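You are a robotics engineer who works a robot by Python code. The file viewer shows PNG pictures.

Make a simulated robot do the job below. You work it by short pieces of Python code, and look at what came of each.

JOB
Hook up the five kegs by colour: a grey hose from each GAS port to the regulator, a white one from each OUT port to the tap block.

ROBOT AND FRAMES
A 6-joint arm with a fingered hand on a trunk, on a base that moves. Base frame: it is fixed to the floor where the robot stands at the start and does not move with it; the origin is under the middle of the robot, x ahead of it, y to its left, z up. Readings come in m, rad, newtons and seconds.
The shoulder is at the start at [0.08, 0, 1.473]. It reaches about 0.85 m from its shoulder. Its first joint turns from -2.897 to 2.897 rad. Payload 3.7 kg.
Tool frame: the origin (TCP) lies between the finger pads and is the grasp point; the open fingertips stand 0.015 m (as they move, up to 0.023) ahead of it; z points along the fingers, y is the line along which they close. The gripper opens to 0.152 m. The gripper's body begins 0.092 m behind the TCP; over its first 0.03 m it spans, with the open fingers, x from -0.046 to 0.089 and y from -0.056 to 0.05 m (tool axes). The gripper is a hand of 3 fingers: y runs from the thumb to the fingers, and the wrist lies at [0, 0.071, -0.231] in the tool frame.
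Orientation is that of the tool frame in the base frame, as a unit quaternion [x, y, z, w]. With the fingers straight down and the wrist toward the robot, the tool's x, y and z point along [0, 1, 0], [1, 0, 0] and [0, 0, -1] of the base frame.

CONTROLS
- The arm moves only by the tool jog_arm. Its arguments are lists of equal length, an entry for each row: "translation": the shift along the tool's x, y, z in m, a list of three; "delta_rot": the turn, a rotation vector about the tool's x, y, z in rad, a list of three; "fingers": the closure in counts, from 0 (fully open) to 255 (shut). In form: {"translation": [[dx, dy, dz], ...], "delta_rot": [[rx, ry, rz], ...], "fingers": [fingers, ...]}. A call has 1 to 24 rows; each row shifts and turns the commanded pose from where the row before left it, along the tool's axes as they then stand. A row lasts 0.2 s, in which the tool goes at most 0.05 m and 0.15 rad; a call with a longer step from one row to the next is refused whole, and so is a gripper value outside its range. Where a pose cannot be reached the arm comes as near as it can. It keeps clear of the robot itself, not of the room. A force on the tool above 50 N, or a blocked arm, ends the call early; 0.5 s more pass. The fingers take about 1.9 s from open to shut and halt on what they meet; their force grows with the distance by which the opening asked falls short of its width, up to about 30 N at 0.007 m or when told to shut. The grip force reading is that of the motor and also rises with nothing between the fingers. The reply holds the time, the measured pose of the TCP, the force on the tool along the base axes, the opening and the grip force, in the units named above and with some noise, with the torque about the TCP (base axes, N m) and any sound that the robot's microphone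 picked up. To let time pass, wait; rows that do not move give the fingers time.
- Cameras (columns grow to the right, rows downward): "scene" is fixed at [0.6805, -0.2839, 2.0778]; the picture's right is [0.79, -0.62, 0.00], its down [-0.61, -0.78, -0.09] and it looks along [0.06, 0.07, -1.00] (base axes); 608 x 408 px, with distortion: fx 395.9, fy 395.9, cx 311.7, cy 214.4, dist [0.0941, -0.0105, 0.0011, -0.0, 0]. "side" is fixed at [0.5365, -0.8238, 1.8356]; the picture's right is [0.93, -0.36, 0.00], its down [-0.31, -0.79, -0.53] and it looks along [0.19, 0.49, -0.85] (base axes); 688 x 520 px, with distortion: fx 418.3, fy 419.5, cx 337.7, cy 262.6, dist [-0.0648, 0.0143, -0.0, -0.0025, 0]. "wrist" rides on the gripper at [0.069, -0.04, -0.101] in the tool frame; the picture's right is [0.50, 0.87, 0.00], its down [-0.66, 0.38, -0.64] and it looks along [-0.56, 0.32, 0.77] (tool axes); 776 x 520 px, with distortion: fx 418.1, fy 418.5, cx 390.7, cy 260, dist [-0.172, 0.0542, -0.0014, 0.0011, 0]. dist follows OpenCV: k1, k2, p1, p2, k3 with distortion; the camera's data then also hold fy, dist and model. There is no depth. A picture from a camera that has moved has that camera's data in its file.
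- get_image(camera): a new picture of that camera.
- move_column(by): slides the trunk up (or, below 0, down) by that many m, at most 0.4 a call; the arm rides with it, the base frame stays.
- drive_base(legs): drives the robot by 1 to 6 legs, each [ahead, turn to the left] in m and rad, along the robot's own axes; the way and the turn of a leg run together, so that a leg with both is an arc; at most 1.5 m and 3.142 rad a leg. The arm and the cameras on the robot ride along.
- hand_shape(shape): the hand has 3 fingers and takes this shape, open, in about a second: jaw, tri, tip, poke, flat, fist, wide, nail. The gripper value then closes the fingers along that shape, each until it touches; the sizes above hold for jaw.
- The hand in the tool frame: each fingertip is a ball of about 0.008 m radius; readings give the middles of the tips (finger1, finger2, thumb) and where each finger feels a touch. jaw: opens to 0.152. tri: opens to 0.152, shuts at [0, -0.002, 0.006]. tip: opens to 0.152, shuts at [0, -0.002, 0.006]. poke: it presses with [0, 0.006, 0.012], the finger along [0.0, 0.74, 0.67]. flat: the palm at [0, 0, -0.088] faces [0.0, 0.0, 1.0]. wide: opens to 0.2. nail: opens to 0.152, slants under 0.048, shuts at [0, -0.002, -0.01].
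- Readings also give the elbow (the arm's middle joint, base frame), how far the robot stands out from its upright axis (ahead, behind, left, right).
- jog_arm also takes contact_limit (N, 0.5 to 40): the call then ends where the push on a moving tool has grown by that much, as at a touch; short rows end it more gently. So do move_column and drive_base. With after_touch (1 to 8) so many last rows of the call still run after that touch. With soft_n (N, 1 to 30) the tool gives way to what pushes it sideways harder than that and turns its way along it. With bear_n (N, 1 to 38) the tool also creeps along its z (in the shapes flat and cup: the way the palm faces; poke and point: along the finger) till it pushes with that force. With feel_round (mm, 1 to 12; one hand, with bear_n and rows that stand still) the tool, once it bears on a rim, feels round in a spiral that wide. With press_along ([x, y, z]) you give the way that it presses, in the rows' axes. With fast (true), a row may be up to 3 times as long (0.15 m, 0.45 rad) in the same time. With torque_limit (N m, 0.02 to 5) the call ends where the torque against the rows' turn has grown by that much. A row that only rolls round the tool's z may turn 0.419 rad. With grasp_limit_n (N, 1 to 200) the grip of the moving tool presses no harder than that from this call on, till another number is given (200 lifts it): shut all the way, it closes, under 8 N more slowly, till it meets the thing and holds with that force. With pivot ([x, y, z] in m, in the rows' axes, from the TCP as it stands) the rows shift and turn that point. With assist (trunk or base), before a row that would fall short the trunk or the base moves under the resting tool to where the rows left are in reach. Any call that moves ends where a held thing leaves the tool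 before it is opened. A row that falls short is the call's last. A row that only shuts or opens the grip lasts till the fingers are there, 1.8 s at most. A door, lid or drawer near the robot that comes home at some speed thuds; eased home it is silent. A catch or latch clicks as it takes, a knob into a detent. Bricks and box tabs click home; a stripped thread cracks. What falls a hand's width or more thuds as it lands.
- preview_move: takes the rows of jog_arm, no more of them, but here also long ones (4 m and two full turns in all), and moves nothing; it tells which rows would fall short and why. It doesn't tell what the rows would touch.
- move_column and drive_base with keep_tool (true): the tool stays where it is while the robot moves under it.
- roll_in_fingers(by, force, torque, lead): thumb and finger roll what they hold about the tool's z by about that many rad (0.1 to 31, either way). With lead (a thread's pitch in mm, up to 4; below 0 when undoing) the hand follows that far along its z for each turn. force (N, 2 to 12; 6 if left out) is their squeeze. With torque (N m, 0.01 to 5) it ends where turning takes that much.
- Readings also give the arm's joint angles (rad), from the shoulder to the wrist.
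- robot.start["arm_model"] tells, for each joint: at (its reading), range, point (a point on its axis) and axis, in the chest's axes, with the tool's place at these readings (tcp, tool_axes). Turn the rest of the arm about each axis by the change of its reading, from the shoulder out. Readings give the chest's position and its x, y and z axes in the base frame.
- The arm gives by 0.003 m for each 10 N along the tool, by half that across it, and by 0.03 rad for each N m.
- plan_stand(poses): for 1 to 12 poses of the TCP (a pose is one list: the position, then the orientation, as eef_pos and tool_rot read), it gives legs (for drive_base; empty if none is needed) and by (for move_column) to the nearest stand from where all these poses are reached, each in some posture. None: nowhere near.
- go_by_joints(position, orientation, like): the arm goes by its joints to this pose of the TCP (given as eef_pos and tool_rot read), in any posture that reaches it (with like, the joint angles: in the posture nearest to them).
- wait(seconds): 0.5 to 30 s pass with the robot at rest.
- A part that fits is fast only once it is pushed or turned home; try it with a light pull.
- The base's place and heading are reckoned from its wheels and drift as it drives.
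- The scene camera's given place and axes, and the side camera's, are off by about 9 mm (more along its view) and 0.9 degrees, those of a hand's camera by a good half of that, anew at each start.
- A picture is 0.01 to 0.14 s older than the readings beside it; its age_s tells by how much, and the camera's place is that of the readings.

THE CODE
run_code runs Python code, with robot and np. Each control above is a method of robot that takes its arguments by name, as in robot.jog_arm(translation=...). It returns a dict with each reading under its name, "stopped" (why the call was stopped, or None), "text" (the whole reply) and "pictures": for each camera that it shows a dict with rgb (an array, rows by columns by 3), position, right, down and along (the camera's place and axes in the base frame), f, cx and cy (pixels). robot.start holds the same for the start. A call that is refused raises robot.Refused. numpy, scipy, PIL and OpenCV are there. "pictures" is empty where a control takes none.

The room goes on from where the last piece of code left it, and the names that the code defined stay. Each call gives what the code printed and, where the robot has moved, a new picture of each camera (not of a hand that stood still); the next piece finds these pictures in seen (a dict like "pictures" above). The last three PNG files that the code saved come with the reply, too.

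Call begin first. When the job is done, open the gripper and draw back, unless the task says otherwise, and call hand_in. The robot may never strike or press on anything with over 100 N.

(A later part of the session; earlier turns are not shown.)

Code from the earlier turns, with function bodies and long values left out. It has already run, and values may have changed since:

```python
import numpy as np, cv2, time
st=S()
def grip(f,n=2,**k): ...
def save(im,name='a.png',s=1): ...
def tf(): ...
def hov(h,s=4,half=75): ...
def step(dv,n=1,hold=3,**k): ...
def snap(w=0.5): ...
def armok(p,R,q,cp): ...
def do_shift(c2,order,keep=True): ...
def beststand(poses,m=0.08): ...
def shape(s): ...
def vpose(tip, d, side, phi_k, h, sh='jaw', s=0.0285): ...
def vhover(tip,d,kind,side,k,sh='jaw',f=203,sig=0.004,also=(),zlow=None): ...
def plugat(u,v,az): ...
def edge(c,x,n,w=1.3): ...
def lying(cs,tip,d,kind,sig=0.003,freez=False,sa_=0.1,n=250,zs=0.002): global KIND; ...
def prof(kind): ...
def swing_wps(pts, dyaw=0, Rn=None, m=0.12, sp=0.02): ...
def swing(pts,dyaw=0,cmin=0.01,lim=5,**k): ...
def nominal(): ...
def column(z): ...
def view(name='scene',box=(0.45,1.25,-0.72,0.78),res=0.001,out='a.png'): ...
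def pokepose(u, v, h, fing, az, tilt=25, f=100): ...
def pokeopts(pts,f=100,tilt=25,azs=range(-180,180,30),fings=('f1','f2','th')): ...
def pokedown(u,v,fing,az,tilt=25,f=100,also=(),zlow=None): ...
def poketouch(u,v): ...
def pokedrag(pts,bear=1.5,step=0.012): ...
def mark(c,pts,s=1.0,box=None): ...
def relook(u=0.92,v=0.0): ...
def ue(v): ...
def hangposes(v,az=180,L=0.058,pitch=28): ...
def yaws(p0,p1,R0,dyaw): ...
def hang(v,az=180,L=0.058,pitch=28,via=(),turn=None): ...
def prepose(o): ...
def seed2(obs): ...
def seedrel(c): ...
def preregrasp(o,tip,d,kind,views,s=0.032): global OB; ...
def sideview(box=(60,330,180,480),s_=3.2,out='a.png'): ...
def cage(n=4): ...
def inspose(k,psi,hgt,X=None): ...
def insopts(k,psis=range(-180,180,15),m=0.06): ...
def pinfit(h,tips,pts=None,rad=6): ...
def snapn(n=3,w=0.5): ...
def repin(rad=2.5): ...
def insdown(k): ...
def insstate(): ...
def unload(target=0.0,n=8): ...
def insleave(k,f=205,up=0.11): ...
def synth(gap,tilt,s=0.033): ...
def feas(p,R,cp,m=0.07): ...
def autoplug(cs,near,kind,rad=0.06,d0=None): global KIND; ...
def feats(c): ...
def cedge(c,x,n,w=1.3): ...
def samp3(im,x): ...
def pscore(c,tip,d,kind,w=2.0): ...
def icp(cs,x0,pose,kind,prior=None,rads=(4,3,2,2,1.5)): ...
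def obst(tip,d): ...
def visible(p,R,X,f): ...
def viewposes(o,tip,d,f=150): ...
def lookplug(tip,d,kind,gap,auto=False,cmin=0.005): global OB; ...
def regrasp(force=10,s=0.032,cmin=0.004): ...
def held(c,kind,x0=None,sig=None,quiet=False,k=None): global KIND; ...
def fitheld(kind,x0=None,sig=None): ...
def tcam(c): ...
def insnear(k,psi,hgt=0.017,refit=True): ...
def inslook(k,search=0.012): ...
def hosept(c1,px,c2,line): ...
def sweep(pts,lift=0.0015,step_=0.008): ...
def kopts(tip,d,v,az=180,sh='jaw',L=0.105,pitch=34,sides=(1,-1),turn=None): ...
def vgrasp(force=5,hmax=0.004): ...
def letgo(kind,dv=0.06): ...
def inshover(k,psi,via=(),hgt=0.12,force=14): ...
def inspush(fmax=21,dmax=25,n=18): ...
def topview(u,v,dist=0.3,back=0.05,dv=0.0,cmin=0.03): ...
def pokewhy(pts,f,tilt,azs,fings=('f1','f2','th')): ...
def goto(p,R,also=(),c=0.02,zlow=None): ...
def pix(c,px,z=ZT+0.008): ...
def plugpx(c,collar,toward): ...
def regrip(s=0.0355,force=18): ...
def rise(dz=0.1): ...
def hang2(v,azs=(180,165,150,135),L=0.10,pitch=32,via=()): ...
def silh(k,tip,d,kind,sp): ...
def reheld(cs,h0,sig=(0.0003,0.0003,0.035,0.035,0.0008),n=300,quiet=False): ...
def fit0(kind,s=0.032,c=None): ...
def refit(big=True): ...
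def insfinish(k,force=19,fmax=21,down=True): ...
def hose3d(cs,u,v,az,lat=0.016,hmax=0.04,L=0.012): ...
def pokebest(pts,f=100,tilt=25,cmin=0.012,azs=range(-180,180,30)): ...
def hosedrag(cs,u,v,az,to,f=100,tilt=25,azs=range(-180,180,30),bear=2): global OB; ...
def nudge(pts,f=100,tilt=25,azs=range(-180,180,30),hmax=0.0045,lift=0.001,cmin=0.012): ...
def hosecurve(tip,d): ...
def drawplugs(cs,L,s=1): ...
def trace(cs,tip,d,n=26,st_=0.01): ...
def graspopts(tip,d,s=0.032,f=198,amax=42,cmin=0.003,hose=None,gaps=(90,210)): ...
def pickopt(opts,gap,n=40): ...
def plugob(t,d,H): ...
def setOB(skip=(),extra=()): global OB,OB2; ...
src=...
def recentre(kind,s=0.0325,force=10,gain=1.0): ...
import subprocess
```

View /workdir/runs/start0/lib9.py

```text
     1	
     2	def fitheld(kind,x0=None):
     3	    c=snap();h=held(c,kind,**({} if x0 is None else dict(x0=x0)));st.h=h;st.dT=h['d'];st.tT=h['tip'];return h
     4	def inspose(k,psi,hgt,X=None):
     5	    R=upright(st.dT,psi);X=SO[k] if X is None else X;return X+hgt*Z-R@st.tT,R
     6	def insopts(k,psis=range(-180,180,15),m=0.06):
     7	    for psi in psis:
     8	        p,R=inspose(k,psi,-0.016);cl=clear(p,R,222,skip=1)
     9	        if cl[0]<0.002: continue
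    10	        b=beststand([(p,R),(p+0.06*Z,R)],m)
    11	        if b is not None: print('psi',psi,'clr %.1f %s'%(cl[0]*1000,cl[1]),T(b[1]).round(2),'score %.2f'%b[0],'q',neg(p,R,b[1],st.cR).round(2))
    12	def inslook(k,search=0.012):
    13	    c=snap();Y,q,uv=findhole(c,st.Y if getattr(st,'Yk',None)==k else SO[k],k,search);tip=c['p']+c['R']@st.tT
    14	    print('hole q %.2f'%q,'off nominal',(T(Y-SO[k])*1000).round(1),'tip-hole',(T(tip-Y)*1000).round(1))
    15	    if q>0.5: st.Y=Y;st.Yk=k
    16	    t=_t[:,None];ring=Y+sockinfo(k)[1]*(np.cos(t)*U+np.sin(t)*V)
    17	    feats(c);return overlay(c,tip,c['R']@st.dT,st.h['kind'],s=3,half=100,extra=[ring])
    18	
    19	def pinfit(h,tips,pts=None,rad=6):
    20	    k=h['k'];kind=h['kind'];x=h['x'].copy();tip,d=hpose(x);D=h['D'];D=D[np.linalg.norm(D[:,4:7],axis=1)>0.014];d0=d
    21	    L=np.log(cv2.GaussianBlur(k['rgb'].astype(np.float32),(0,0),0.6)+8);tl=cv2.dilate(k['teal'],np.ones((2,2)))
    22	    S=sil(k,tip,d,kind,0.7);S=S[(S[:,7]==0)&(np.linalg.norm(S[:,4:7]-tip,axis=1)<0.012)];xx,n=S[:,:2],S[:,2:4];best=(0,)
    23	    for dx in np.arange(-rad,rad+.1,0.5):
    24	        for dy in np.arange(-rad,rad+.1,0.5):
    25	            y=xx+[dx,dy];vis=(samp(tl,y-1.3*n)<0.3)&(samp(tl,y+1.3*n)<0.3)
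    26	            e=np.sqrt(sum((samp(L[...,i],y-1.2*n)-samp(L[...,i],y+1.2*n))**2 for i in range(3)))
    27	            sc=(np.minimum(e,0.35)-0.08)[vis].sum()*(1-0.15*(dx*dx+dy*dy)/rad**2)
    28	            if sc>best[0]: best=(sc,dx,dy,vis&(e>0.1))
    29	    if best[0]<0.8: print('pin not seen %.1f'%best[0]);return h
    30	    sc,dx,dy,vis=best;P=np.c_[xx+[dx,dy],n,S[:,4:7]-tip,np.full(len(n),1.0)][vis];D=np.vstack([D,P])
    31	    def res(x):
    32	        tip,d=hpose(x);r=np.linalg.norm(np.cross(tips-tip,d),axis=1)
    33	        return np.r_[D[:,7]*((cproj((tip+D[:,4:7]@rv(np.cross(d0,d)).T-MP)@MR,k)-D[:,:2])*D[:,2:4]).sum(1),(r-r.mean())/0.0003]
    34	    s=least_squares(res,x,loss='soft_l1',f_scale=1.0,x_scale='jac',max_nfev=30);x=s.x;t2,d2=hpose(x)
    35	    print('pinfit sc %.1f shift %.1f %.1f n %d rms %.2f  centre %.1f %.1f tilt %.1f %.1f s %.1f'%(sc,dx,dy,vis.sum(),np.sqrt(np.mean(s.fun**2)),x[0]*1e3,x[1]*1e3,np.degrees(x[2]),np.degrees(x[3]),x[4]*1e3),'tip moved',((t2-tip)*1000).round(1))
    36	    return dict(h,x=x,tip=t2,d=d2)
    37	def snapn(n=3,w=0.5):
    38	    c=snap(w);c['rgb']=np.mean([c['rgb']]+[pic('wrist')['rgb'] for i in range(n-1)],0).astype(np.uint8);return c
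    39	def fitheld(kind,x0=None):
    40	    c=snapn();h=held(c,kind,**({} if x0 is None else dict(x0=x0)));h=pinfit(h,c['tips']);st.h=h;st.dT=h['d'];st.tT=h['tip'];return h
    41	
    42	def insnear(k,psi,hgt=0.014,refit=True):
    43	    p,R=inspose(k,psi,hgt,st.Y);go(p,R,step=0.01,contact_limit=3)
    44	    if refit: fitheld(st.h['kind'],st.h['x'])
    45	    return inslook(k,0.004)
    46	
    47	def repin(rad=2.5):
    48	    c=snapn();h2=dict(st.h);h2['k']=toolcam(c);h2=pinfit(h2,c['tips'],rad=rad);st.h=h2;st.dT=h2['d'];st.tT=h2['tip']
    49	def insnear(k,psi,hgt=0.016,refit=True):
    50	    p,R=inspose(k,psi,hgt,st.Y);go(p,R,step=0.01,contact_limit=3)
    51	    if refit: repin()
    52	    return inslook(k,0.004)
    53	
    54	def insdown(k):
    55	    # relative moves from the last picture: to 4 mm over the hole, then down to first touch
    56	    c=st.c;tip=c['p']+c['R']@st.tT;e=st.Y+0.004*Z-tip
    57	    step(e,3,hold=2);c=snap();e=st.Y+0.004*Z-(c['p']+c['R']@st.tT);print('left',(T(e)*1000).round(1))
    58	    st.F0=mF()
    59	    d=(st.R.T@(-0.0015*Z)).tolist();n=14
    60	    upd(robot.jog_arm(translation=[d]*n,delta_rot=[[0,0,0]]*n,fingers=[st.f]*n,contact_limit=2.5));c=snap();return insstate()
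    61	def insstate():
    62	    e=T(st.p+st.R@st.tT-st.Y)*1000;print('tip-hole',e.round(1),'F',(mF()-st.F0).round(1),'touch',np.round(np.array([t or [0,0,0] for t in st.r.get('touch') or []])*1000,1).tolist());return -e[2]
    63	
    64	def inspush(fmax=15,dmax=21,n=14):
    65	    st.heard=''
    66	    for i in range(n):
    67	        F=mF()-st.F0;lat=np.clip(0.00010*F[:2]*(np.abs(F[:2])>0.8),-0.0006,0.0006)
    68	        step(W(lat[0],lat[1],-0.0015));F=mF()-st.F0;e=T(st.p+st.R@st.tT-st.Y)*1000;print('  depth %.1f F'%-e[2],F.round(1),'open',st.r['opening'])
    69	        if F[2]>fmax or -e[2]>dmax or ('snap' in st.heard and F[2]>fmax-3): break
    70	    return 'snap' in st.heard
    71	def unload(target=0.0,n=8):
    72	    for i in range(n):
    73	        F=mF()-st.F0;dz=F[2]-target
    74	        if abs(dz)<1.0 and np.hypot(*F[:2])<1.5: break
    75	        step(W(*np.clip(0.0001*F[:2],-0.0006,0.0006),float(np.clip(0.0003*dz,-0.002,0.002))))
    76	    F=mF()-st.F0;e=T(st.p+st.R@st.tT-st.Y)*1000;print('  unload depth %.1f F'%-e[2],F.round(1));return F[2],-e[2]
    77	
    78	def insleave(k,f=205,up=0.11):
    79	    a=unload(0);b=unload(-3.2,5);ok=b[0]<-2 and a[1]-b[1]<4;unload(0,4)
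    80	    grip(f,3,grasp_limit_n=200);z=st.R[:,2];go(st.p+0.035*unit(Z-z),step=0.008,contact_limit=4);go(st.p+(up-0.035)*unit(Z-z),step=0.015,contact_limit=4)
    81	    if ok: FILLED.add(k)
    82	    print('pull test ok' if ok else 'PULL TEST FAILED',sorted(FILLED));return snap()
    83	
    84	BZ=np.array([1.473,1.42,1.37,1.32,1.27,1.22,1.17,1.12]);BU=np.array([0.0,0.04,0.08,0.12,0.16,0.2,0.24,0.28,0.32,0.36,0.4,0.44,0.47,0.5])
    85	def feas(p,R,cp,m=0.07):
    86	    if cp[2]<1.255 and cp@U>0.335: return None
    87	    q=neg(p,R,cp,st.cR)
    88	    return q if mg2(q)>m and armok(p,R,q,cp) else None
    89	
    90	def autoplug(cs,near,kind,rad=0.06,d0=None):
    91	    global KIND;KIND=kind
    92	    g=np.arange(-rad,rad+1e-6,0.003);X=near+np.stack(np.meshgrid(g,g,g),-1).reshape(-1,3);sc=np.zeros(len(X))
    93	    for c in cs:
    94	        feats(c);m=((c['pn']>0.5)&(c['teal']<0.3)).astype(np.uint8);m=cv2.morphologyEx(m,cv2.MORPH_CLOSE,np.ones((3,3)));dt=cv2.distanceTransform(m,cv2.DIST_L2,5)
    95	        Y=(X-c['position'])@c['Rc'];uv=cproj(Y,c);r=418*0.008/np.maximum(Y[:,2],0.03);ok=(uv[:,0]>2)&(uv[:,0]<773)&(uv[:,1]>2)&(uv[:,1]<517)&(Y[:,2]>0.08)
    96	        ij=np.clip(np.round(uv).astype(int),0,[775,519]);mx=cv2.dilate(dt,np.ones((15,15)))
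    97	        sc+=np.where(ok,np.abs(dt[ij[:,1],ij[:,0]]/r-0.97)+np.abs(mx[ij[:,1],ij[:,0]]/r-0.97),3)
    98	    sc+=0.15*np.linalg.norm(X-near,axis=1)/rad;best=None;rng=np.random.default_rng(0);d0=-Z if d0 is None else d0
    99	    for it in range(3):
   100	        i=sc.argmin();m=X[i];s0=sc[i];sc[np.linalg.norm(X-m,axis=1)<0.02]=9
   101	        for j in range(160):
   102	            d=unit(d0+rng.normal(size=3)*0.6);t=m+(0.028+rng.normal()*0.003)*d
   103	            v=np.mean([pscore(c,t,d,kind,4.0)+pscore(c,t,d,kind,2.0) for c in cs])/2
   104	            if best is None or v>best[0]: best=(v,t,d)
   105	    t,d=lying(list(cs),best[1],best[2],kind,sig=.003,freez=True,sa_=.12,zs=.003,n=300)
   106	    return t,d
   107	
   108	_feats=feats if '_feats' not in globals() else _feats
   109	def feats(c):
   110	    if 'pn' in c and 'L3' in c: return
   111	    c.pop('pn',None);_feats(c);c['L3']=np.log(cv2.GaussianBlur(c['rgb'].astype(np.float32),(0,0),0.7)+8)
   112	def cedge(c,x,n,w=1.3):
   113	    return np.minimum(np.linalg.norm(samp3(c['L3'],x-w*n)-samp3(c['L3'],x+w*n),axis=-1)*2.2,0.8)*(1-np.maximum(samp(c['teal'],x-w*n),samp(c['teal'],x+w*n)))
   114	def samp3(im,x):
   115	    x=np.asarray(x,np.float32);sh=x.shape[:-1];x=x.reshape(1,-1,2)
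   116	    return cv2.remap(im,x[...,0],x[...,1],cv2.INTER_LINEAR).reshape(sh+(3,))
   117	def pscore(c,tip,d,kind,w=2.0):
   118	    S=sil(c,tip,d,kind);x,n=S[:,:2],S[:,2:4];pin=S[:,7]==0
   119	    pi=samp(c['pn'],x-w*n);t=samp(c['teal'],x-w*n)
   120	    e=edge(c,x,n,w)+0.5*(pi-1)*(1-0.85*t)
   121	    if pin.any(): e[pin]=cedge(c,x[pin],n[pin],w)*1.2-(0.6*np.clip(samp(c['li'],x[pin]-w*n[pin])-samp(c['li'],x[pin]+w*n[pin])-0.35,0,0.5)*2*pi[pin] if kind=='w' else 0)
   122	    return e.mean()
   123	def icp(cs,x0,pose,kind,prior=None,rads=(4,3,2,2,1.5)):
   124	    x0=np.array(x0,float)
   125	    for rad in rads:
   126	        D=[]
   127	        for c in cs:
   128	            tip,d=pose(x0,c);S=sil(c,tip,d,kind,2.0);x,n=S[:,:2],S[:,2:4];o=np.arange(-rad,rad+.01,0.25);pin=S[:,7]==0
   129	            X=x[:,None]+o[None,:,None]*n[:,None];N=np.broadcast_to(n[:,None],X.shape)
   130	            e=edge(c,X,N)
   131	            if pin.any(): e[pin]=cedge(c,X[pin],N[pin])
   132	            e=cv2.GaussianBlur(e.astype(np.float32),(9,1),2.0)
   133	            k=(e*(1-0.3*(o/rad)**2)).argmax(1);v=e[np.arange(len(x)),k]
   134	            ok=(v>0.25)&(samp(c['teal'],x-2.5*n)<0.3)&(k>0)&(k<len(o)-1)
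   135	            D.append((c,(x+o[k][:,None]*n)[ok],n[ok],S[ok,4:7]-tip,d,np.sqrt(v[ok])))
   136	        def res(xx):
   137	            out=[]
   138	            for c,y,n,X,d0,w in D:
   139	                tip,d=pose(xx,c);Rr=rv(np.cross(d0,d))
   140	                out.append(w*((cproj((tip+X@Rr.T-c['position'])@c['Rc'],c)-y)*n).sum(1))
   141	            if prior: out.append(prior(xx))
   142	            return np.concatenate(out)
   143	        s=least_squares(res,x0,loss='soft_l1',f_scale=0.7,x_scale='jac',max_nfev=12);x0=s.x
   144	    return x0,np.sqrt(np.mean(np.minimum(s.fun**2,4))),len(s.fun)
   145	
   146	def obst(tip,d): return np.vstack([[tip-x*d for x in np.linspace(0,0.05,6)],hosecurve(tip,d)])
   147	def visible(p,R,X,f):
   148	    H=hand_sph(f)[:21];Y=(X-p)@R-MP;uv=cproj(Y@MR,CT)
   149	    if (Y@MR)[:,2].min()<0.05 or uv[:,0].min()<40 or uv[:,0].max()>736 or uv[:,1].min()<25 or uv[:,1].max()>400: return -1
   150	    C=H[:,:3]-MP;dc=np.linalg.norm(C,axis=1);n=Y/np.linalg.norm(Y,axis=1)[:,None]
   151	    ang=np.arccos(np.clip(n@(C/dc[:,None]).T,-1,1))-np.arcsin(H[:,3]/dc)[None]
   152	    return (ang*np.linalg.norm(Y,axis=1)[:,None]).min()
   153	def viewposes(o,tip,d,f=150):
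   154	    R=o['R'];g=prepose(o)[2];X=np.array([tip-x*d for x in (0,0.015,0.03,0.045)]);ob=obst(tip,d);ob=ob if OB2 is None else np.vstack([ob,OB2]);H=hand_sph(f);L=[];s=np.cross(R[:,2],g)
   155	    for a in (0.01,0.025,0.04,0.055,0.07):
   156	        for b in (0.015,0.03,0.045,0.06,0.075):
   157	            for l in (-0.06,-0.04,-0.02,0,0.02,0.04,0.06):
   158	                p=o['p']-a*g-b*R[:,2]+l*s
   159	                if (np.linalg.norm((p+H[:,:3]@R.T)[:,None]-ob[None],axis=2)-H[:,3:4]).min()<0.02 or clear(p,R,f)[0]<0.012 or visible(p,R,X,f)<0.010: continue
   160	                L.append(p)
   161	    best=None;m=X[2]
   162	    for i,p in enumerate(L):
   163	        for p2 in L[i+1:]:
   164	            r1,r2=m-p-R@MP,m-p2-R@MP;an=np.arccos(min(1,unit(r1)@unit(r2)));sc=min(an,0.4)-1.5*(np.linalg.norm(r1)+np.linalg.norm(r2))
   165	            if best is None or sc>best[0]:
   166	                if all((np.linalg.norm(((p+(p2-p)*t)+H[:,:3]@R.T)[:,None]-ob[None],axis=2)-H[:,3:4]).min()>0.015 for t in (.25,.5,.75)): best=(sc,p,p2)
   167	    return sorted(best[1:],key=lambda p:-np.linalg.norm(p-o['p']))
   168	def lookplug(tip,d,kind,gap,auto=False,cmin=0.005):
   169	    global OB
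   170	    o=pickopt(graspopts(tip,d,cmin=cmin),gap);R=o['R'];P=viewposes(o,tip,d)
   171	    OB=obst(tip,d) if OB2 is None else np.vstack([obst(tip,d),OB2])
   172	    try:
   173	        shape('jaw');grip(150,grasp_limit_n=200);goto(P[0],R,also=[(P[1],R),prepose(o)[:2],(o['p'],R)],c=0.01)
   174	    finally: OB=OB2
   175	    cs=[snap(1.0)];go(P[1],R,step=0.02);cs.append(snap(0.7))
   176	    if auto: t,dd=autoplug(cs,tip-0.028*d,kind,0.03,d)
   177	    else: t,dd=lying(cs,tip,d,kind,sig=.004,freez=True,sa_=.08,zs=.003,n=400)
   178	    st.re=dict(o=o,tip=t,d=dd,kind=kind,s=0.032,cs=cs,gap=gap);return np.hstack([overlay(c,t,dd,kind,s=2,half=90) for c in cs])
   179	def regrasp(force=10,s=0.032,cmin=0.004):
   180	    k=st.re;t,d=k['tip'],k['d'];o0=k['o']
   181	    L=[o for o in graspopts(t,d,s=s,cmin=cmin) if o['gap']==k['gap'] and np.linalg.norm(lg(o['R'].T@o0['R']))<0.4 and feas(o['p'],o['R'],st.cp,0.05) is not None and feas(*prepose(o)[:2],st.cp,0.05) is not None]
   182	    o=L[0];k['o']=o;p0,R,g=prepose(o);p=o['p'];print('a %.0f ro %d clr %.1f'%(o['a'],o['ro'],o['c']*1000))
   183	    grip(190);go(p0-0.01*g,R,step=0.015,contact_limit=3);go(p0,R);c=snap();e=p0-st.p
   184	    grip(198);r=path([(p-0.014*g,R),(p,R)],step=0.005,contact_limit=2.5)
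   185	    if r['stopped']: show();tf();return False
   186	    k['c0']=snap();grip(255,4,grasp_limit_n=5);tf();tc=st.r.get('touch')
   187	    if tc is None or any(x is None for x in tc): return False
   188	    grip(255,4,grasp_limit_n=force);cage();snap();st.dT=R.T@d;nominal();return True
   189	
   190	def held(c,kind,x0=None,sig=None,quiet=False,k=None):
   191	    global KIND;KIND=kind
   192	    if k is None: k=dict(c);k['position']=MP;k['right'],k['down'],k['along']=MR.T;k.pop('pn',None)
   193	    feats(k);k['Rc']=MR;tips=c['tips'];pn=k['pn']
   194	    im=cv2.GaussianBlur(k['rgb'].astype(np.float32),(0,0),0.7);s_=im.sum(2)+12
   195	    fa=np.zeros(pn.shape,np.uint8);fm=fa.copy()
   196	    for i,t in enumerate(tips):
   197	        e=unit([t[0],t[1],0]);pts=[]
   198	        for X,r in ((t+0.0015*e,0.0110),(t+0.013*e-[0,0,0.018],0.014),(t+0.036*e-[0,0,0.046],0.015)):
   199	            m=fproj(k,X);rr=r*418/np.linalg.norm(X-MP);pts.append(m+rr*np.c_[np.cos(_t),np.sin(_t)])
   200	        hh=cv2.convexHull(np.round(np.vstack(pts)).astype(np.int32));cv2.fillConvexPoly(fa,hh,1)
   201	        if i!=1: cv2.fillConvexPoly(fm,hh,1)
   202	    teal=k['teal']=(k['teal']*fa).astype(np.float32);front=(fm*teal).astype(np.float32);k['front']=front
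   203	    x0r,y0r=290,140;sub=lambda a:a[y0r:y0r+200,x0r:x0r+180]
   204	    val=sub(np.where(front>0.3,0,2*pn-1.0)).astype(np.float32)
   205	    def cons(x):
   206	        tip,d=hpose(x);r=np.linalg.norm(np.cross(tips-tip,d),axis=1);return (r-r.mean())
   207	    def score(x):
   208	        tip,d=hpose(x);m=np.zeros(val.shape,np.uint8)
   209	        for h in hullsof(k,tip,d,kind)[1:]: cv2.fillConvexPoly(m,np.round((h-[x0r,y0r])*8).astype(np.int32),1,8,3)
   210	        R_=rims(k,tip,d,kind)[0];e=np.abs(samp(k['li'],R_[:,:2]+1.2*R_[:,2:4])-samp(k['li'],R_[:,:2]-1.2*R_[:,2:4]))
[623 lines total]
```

View /workdir/runs/start0/lib9.py

```text
   210	        R_=rims(k,tip,d,kind)[0];e=np.abs(samp(k['li'],R_[:,:2]+1.2*R_[:,2:4])-samp(k['li'],R_[:,:2]-1.2*R_[:,2:4]))
   211	        S=sil(k,tip,d,kind,2.0);pin=S[:,7]==0;ce=cedge(k,S[:,:2],S[:,2:4],1.8)*(samp(front,S[:,:2])<0.3)
   212	        return val[m>0].sum()+400*np.minimum(e,0.3).mean()-15*np.sum((cons(x)/0.0007)**2)+12*np.minimum(ce[pin],0.5).sum()+5*ce[~pin].sum()
   213	    if x0 is None:
   214	        A=2*(tips[1:,:2]-tips[0,:2]);b=(tips[1:,:2]**2).sum(1)-(tips[0,:2]**2).sum();m=np.linalg.solve(A,b);d=st.dT
   215	        x0=np.array([m[0],m[1],0.8*np.arctan2(d[0],d[2]),0.8*np.arctan2(d[1],d[2]),0.033]);sig=sig or [0.0006,0.0006,0.14,0.14,0.0025]
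   216	    x,v=rsearch(score,np.array(x0),sig or [0.0004,0.0004,0.05,0.05,0.001],n=500,it=6)
   217	    for rad in (3,2,2,1.5,1.5):
   218	        tip,d=hpose(x);S=sil(k,tip,d,kind,1.5);o=np.arange(-rad,rad+.01,0.25);D=[];pin=S[:,7]==0
   219	        xx,n=S[:,:2],S[:,2:4];X=xx[:,None]+o[None,:,None]*n[:,None];N=np.broadcast_to(n[:,None],X.shape);e=edge(k,X,N)
   220	        if pin.any(): e[pin]=cedge(k,X[pin],N[pin])*1.3
   221	        e=cv2.GaussianBlur(e.astype(np.float32),(7,1),1.5)
   222	        j=(e*(1-0.3*(o/rad)**2)).argmax(1);vv=e[np.arange(len(xx)),j];y=xx+o[j][:,None]*n
   223	        ok=(vv>0.2)&(samp(front,y+2*n)<0.2)&(samp(teal,y-2*n)<0.4)&(j>0)&(j<len(o)-1);D.append(np.c_[y,n,S[:,4:7]-tip,np.sqrt(vv)*np.where(pin,1.4,1)][ok]);npin=(ok&pin).sum()
   224	        R_=rims(k,tip,d,kind)[0];xx,n=R_[:,:2],R_[:,2:4];X=xx[:,None]+o[None,:,None]*n[:,None]
   225	        e=np.abs(samp(k['li'],X+n[:,None])-samp(k['li'],X-n[:,None]));j=(e*(1-0.3*(o/rad)**2)).argmax(1);vv=e[np.arange(len(xx)),j]
   226	        ok=(vv>0.05)&(j>0)&(j<len(o)-1);D.append(np.c_[xx+o[j][:,None]*n,n,R_[:,4:7]-tip,np.full(len(xx),0.5)][ok])
   227	        D=np.vstack(D);d0=d
   228	        def res(x):
   229	            tip,d=hpose(x);return np.r_[D[:,7]*((cproj((tip+D[:,4:7]@rv(np.cross(d0,d)).T-MP)@MR,k)-D[:,:2])*D[:,2:4]).sum(1),cons(x)/0.0003]
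   230	        s=least_squares(res,x,loss='soft_l1',f_scale=0.8,x_scale='jac',max_nfev=15);x=s.x
   231	    tip,d=hpose(x)
   232	    if not quiet: print('held: score %.0f rms %.2f n %d pin %d centre %.1f %.1f tilt %.1f %.1f s %.1f'%(v,np.sqrt(np.mean(s.fun**2)),len(D),npin,x[0]*1e3,x[1]*1e3,np.degrees(x[2]),np.degrees(x[3]),x[4]*1e3),'tip',(tip*1000).round(1))
   233	    return dict(x=x,tip=tip,d=d,k=k,kind=kind,v=v,D=D)
   234	def fitheld(kind,x0=None,sig=None):
   235	    c=snapn();h=held(c,kind,x0=x0,sig=sig);st.h=h;st.dT=h['d'];st.tT=h['tip'];return h
   236	
   237	def insnear(k,psi,hgt=0.015,refit=True):
   238	    p,R=inspose(k,psi,hgt,st.Y);go(p,R,step=0.01,contact_limit=3)
   239	    if refit: fitheld(st.h['kind'],st.h['x'],[0.0003,0.0003,0.025,0.025,0.0007])
   240	    return inslook(k,0.004)
   241	
   242	def tcam(c):
   243	    k=dict(c);k['position']=MP;k['right'],k['down'],k['along']=MR.T;k.pop('pn',None);feats(k);k['Rc']=MR
   244	    fa=np.zeros(k['pn'].shape,np.uint8);fm=fa.copy()
   245	    for i,t in enumerate(c['tips']):
   246	        e=unit([t[0],t[1],0]);pts=[]
   247	        for X,r in ((t+0.0015*e,0.0110),(t+0.013*e-[0,0,0.018],0.014),(t+0.036*e-[0,0,0.046],0.015)):
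   248	            m=fproj(k,X);rr=r*418/np.linalg.norm(X-MP);pts.append(m+rr*np.c_[np.cos(_t),np.sin(_t)])
   249	        hh=cv2.convexHull(np.round(np.vstack(pts)).astype(np.int32));cv2.fillConvexPoly(fa,hh,1)
   250	        if i!=1: cv2.fillConvexPoly(fm,hh,1)
   251	    k['tealall']=(k['teal']*fa).astype(np.float32);k['front']=k['teal']=cv2.dilate((k['teal']*fm).astype(np.float32),np.ones((2,2)));return k
   252	def reheld(cs,h0,sig=(0.0003,0.0003,0.035,0.035,0.0008)):
   253	    kind=h0['kind'];ks=[tcam(c) for c in cs];k=ks[-1];tips=np.mean([c['tips'] for c in cs],0);x0=h0['x'].copy();sig=np.array(sig)
   254	    def cons(x):
   255	        tip,d=hpose(x);r=np.linalg.norm(np.cross(tips-tip,d),axis=1);return (r-r.mean())
   256	    def pts(x,sp):
   257	        tip,d=hpose(x);S=sil(k,tip,d,kind,sp);R_=rims(k,tip,d,kind)[0];return np.vstack([S,np.c_[R_,np.full(len(R_),3)]]),tip,d
   258	    def ev(X,N,w): return np.mean([np.minimum(cedge(q,X,N,w),0.45) for q in ks],0)
   259	    def score(x):
   260	        S,tip,d=pts(x,1.5);e=(ev(S[:,:2],S[:,2:4],1.0)+ev(S[:,:2],S[:,2:4],2.0))/2;vis=1-samp(k['front'],S[:,:2])
   261	        return ((e-0.1*vis)*np.where(S[:,7]==0,1.5,1)).sum()-0.5*np.sum((cons(x)/0.0007)**2)-0.25*np.sum(((x-x0)/(2*sig))**2)
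   262	    x,v=rsearch(score,x0,sig,n=300,it=5)
   263	    for rad in (2,1.5,1.5):
   264	        S,tip,d=pts(x,1.5);o=np.arange(-rad,rad+.01,0.25);xx,n=S[:,:2],S[:,2:4];X=xx[:,None]+o[None,:,None]*n[:,None];N=np.broadcast_to(n[:,None],X.shape)
   265	        e=np.mean([np.linalg.norm(samp3(q['L3'],X-N)-samp3(q['L3'],X+N),axis=-1) for q in ks],0);j=e.argmax(1);vv=e[np.arange(len(xx)),j];y=xx+o[j][:,None]*n
   266	        ok=(vv>0.05)&(samp(k['front'],y+2*n)<0.2)&(samp(k['front'],y-2*n)<0.2)&(j>0)&(j<len(o)-1)
   267	        D=np.c_[y,n,S[:,4:7]-tip,np.sqrt(np.minimum(vv*3,1))*np.where(S[:,7]==3,0.6,1)][ok];d0=d;npin=(ok&(S[:,7]==0)).sum()
   268	        def res(x):
   269	            tip,d=hpose(x);return np.r_[D[:,7]*((cproj((tip+D[:,4:7]@rv(np.cross(d0,d)).T-MP)@MR,k)-D[:,:2])*D[:,2:4]).sum(1),cons(x)/0.0003]
   270	        s=least_squares(res,x,loss='soft_l1',f_scale=0.7,x_scale='jac',max_nfev=15);x=s.x
   271	    tip,d=hpose(x);print('reheld: score %.1f rms %.2f n %d pin %d centre %.1f %.1f tilt %.1f %.1f s %.1f'%(v,np.sqrt(np.mean(s.fun**2)),len(D),npin,x[0]*1e3,x[1]*1e3,np.degrees(x[2]),np.degrees(x[3]),x[4]*1e3),'tip',(tip*1000).round(1),'moved',((tip-h0['tip'])*1000).round(1))
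   272	    h=dict(x=x,tip=tip,d=d,k=k,kind=kind,v=v,D=D);st.h=h;st.dT=d;st.tT=tip;return h
   273	def insnear(k,psi,hgt=0.017,refit=True):
   274	    c0=st.c;p,R=inspose(k,psi,hgt,st.Y);go(p,R,step=0.01,contact_limit=3)
   275	    if refit: reheld([c0,snapn()],st.h)
   276	    return inslook(k,0.004)
   277	def inslook(k,search=0.012):
   278	    c=snapn(2);Y,q,uv=findhole(c,st.Y if getattr(st,'Yk',None)==k else SO[k],k,search);tip=c['p']+c['R']@st.tT
   279	    print('hole q %.2f'%q,'off nominal',(T(Y-SO[k])*1000).round(1),'tip-hole',(T(tip-Y)*1000).round(1))
   280	    if q>0.33: st.Y=Y;st.Yk=k
   281	    t=_t[:,None];ring=Y+sockinfo(k)[1]*(np.cos(t)*U+np.sin(t)*V)
   282	    feats(c);return overlay(c,tip,c['R']@st.dT,st.h['kind'],s=3,half=100,extra=[ring])
   283	
   284	def hosept(c1,px,c2,line):
   285	    o,dv=ray(c1,px);best=None;line=np.array(line,float)
   286	    for s in np.arange(0.05,0.6,0.0005):
   287	        X=o+s*dv;uv=fproj(c2,X);a,b=line[:-1],line[1:];t=np.clip(((uv-a)*(b-a)).sum(1)/((b-a)**2).sum(1),0,1);e=np.linalg.norm(a+t[:,None]*(b-a)-uv,axis=1).min()
   288	        if best is None or e<best[0]: best=(e,X)
   289	    print(px,'->',T(best[1]),'err %.1f'%best[0]);return best[1]
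   290	
   291	def sweep(pts,lift=0.0015,step_=0.008):
   292	    z=st.p[2]+lift;wp=[(np.r_[st.p[:2],z],st.R)]
   293	    for u,v in pts:
   294	        p=pokepose(u,v,0,*st.poke)[0];p[2]=z;wp.append((p,st.R))
   295	    r=path(wp,step=step_,contact_limit=3);return not r['stopped']
   296	
   297	def kopts(tip,d,v,az=180,sh='jaw',L=0.105,pitch=34,sides=(1,-1),turn=None):
   298	    out=[]
   299	    for side in sides:
   300	      for k in (0,1,2):
   301	        p,R=vpose(tip,d,side,k,0,sh);b=beststand([(p,R),(p+0.06*Z,R)])
   302	        if b is None: continue
   303	        q=neg(p,R,b[1],st.cR);cl=clear(p,R,203,table=False)
   304	        sv=(getattr(st,'Rn',None),getattr(st,'dT',None),getattr(st,'mT',None));st.Rn=R;st.dT=R.T@d;st.mT=np.zeros(3);A,B=hangposes(v,az,L,pitch);st.Rn,st.dT,st.mT=sv
   305	        dy=(az-azof(d)+180)%360-180
   306	        if turn is not None and dy*turn<0: dy+=360*turn
   307	        wp=yaws(p+0.03*Z,A[0],R,dy);wp[-1]=A;ps=rows(p+0.03*Z,R,wp+[B],0.02,0.12)[2]
   308	        plan,cp=plan_carry(ps,p+0.03*Z,R,b[1],q)
   309	        print('side',side,'k',k,'phi',round((azof(d)+90*side+120*k+180)%360-180),T(b[1]).round(2),'q7 %.2f'%q[5],'clr %.3f %s'%cl[:2],'hang',('fails at %d/%d'%(cp,len(ps))) if plan is None else (len(plan),T(cp).round(2)))
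   310	
   311	def vgrasp(force=5,hmax=0.004):
   312	    k=st.pick;p,R=vpose(k['tip'],k['d'],k['side'],k['k'],0.019,k['sh']);go(p,R,step=0.01,contact_limit=3)
   313	    r=go(p-0.026*Z,R,step=0.0015,contact_limit=2.5);hh=st.p[2]-(p[2]-0.019);print('touch height %.1f'%(1000*hh),r.get('touch'))
   314	    if hh>hmax: return False
   315	    grip(255,4,grasp_limit_n=force,bear_n=4)
   316	    go(st.p+0.015*Z,step=0.005);snap();tf()
   317	    st.dT=R.T@k['d'];st.mT=st.R.T@(0.0045*hd(azof(k['d'])+90*k['side']))+[0,0,0.006 if k['sh']=='jaw' else -0.0105]
   318	    t=st.r.get('touch');return t is not None and all(x is not None for x in t)
   319	def letgo(kind,dv=0.06):
   320	    grip(180,3);c0=snap(0.5);t0,d0=seedrel(c0);go(st.p+0.05*Z-0.012*U,step=0.015);ims=[snap(1.5)]
   321	    for sgn in (1,-1):
   322	        p=st.p+sgn*dv*V-0.005*Z
   323	        if feas(p,st.R,st.cp,0.02) is not None and visible(p,st.R,np.array([t0-0.028*d0-0.02*Z]),180)>0.01: break
   324	    go(p,step=0.02);ims.append(snap(1.0));st.ims=ims
   325	    t,d=autoplug(ims,t0-0.028*d0-0.025*Z+0.01*U,kind,d0=unit(d0-Z))
   326	    save(np.hstack([overlay(c,t,d,kind,s=2,half=110) for c in ims]),'b.png');return t,d
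   327	
   328	def inshover(k,psi,via=(),hgt=0.12,force=14):
   329	    p,R=inspose(k,psi,hgt);p1,_=inspose(k,psi,0.028);p2,_=inspose(k,psi,-0.045)
   330	    ok=carry(list(via)+[(p,R),(p1,R)],also=[(p2,R)],step=0.02)
   331	    if not ok: return None
   332	    st.Yk=None;grip(255,3,grasp_limit_n=force);c=snapn();reheld([st.cA,c] if getattr(st,'cA',None) is not None else [c],st.h);st.cA=None
   333	    a=inslook(k);b=insnear(k,psi);return np.hstack([a,b])
   334	def insfinish(k,force=20,fmax=21):
   335	    dep=insdown(k)
   336	    if dep<4.5: print('NOT IN');return False
   337	    grip(255,3,grasp_limit_n=force);ok=inspush(fmax,25,18);snap();insstate();return ok
   338	def inspush(fmax=21,dmax=25,n=18):
   339	    st.heard='';log=[]
   340	    for i in range(n):
   341	        F=mF()-st.F0;lat=np.clip(0.00010*F[:2]*(np.abs(F[:2])>0.8),-0.0006,0.0006)
   342	        step(W(lat[0],lat[1],-0.0015));F=mF()-st.F0;e=T(st.p+st.R@st.tT-st.Y)*1000;log.append('%.1f:%.0f(%.0f)'%(-e[2],F[2],np.hypot(*F[:2])))
   343	        if F[2]>fmax or -e[2]>dmax or ('snap' in st.heard and F[2]>14) or np.hypot(*F[:2])>6: break
   344	    print(' '.join(log));return 'snap' in st.heard
   345	
   346	def topview(u,v,dist=0.3,back=0.05,dv=0.0,cmin=0.03):
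   347	    best=None
   348	    for roll in range(-180,180,15):
   349	        p,R=camtool(W(u-back,v+dv,ZT+dist),W(u,v,ZT),roll)
   350	        if clear(p,R,st.f)[0]<cmin+0.005: continue
   351	        q=feas(p,R,st.cp,0.1)
   352	        if q is not None and qok(q,cmin): sc=np.abs(q-st.q).sum()
   353	        else:
   354	            b=beststand([(p,R)],0.1)
   355	            if b is None: continue
   356	            sc=10-10*b[0]+0.3*np.abs(neg(p,R,b[1],st.cR)-st.q).sum()
   357	        if best is None or sc<best[0]: best=(sc,p,R)
   358	    if best is None: raise Exception('no top view')
   359	    goto(best[1],best[2],c=cmin);return snapn(2)
   360	
   361	def goto(p,R,also=(),c=0.02,zlow=None):
   362	    poses=[(p,R)]+list(also)
   363	    if not all(feas(a,b,st.cp,0.1) is not None for a,b in poses):
   364	        b=beststand(poses) or beststand(poses,0.05)
   365	        if b is None: raise Exception('no stand')
   366	        cp=b[1];done=False
   367	        for mid,order in ((np.r_[cp[:2],st.cp[2]],'bz'),(np.r_[st.cp[:2],cp[2]],'zb')):
   368	            qa=shift_ok(st.p,st.R,st.cp,mid,st.q)
   369	            if qa is not None and shift_ok(st.p,st.R,mid,cp,qa) is not None: do_shift(cp,order);done=True;break
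   370	        if not done:
   371	            if st.cp[2]<1.46: do_shift(np.r_[st.cp[:2],1.473],'z',False)
   372	            if np.linalg.norm((cp-st.cp)[:2])>0.008: tuck();do_shift(cp,'b',False)
   373	            dz=st.cp[2]-cp[2]
   374	            if dz>0.012:
   375	                q=neg(p+dz*Z,R,st.cp,st.cR)
   376	                low=min(clear(p+t*Z,R,st.f,q,st.cp-(dz-t)*Z,st.cR)[0] for t in np.linspace(0,dz,12))
   377	                if low<min(c,0.008): raise Exception('column would come too low')
   378	                if OB is not None:
   379	                    H=hand_sph(st.f)
   380	                    if min((np.linalg.norm((p+t*Z+H[:,:3]@R.T)[:,None]-OB[None],axis=2)-H[:,3:4]).min() for t in np.linspace(0,dz,12))<0.008: raise Exception('descent meets a hose')
   381	                free(p+dz*Z,R,c=c,zlow=zlow);do_shift(cp,'z',False)
   382	        print('  stand ->',T(st.cp).round(3))
   383	    return free(p,R,c=c,zlow=zlow)
   384	
   385	def pix(c,px,z=ZT+0.008):
   386	    o,dv=ray(c,px);return o+dv*(z-o[2])/dv[2]
   387	def plugpx(c,collar,toward):
   388	    a,b=pix(c,collar),pix(c,toward);d=unit(b-a);return a+0.0525*d,d
   389	
   390	def regrip(s=0.0355,force=18):
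   391	    unload(0,4);snap();tipw=st.p+st.R@st.tT;grip(216,3,grasp_limit_n=200)
   392	    t2=np.array([0,-0.001,0.005])+s*st.dT;step(st.R@(st.tT-t2),3,hold=2);st.tT=t2
   393	    grip(255,4,grasp_limit_n=5);t=st.r.get('touch');grip(255,3,grasp_limit_n=force);snap();insstate()
   394	def insfinish(k,force=20,fmax=21):
   395	    dep=insdown(k)
   396	    if dep<4.5: print('NOT IN');return False
   397	    if st.h['x'][4]<0.0325:
   398	        inspush(8,10.5,8);regrip(force=force)
   399	    else: grip(255,3,grasp_limit_n=force)
   400	    ok=inspush(fmax,25,18);snap();insstate();return ok
   401	
   402	TAILS=[]
   403	def setOB(skip=()):
   404	    global OB,OB2
   405	    L=[]
   406	    for k in FILLED:
   407	        if k in skip: continue
   408	        L+=[SO[k]+h*Z for h in (0.015,0.04,0.065)]+[SO[k]+0.07*Z+0.025*hd(a) for a in (0,90,180,270)]
   409	    for v in TAILS: L+=[W(0.535,v,z) for z in (0.78,0.75,0.72,0.69,0.66,0.63,0.6)]
   410	    OB=OB2=np.array(L)
   411	def rise(dz=0.1):
   412	    if st.cp[2]<1.46:
   413	        a=min(dz,1.473-st.cp[2]);upd(robot.move_column(by=float(a)));dz-=a
   414	    for t in np.arange(dz,0.005,-0.01):
   415	        if feas(st.p+t*Z,st.R,st.cp,0.03) is not None: go(st.p+t*Z,step=0.025);break
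   416	
   417	def hang2(v,azs=(180,165,150,135),L=0.10,pitch=32,via=()):
   418	    for az in azs:
   419	        a,b=hangposes(v,az,L,pitch)
   420	        for fr in (0.0,0.3,0.6):
[623 lines total]
```

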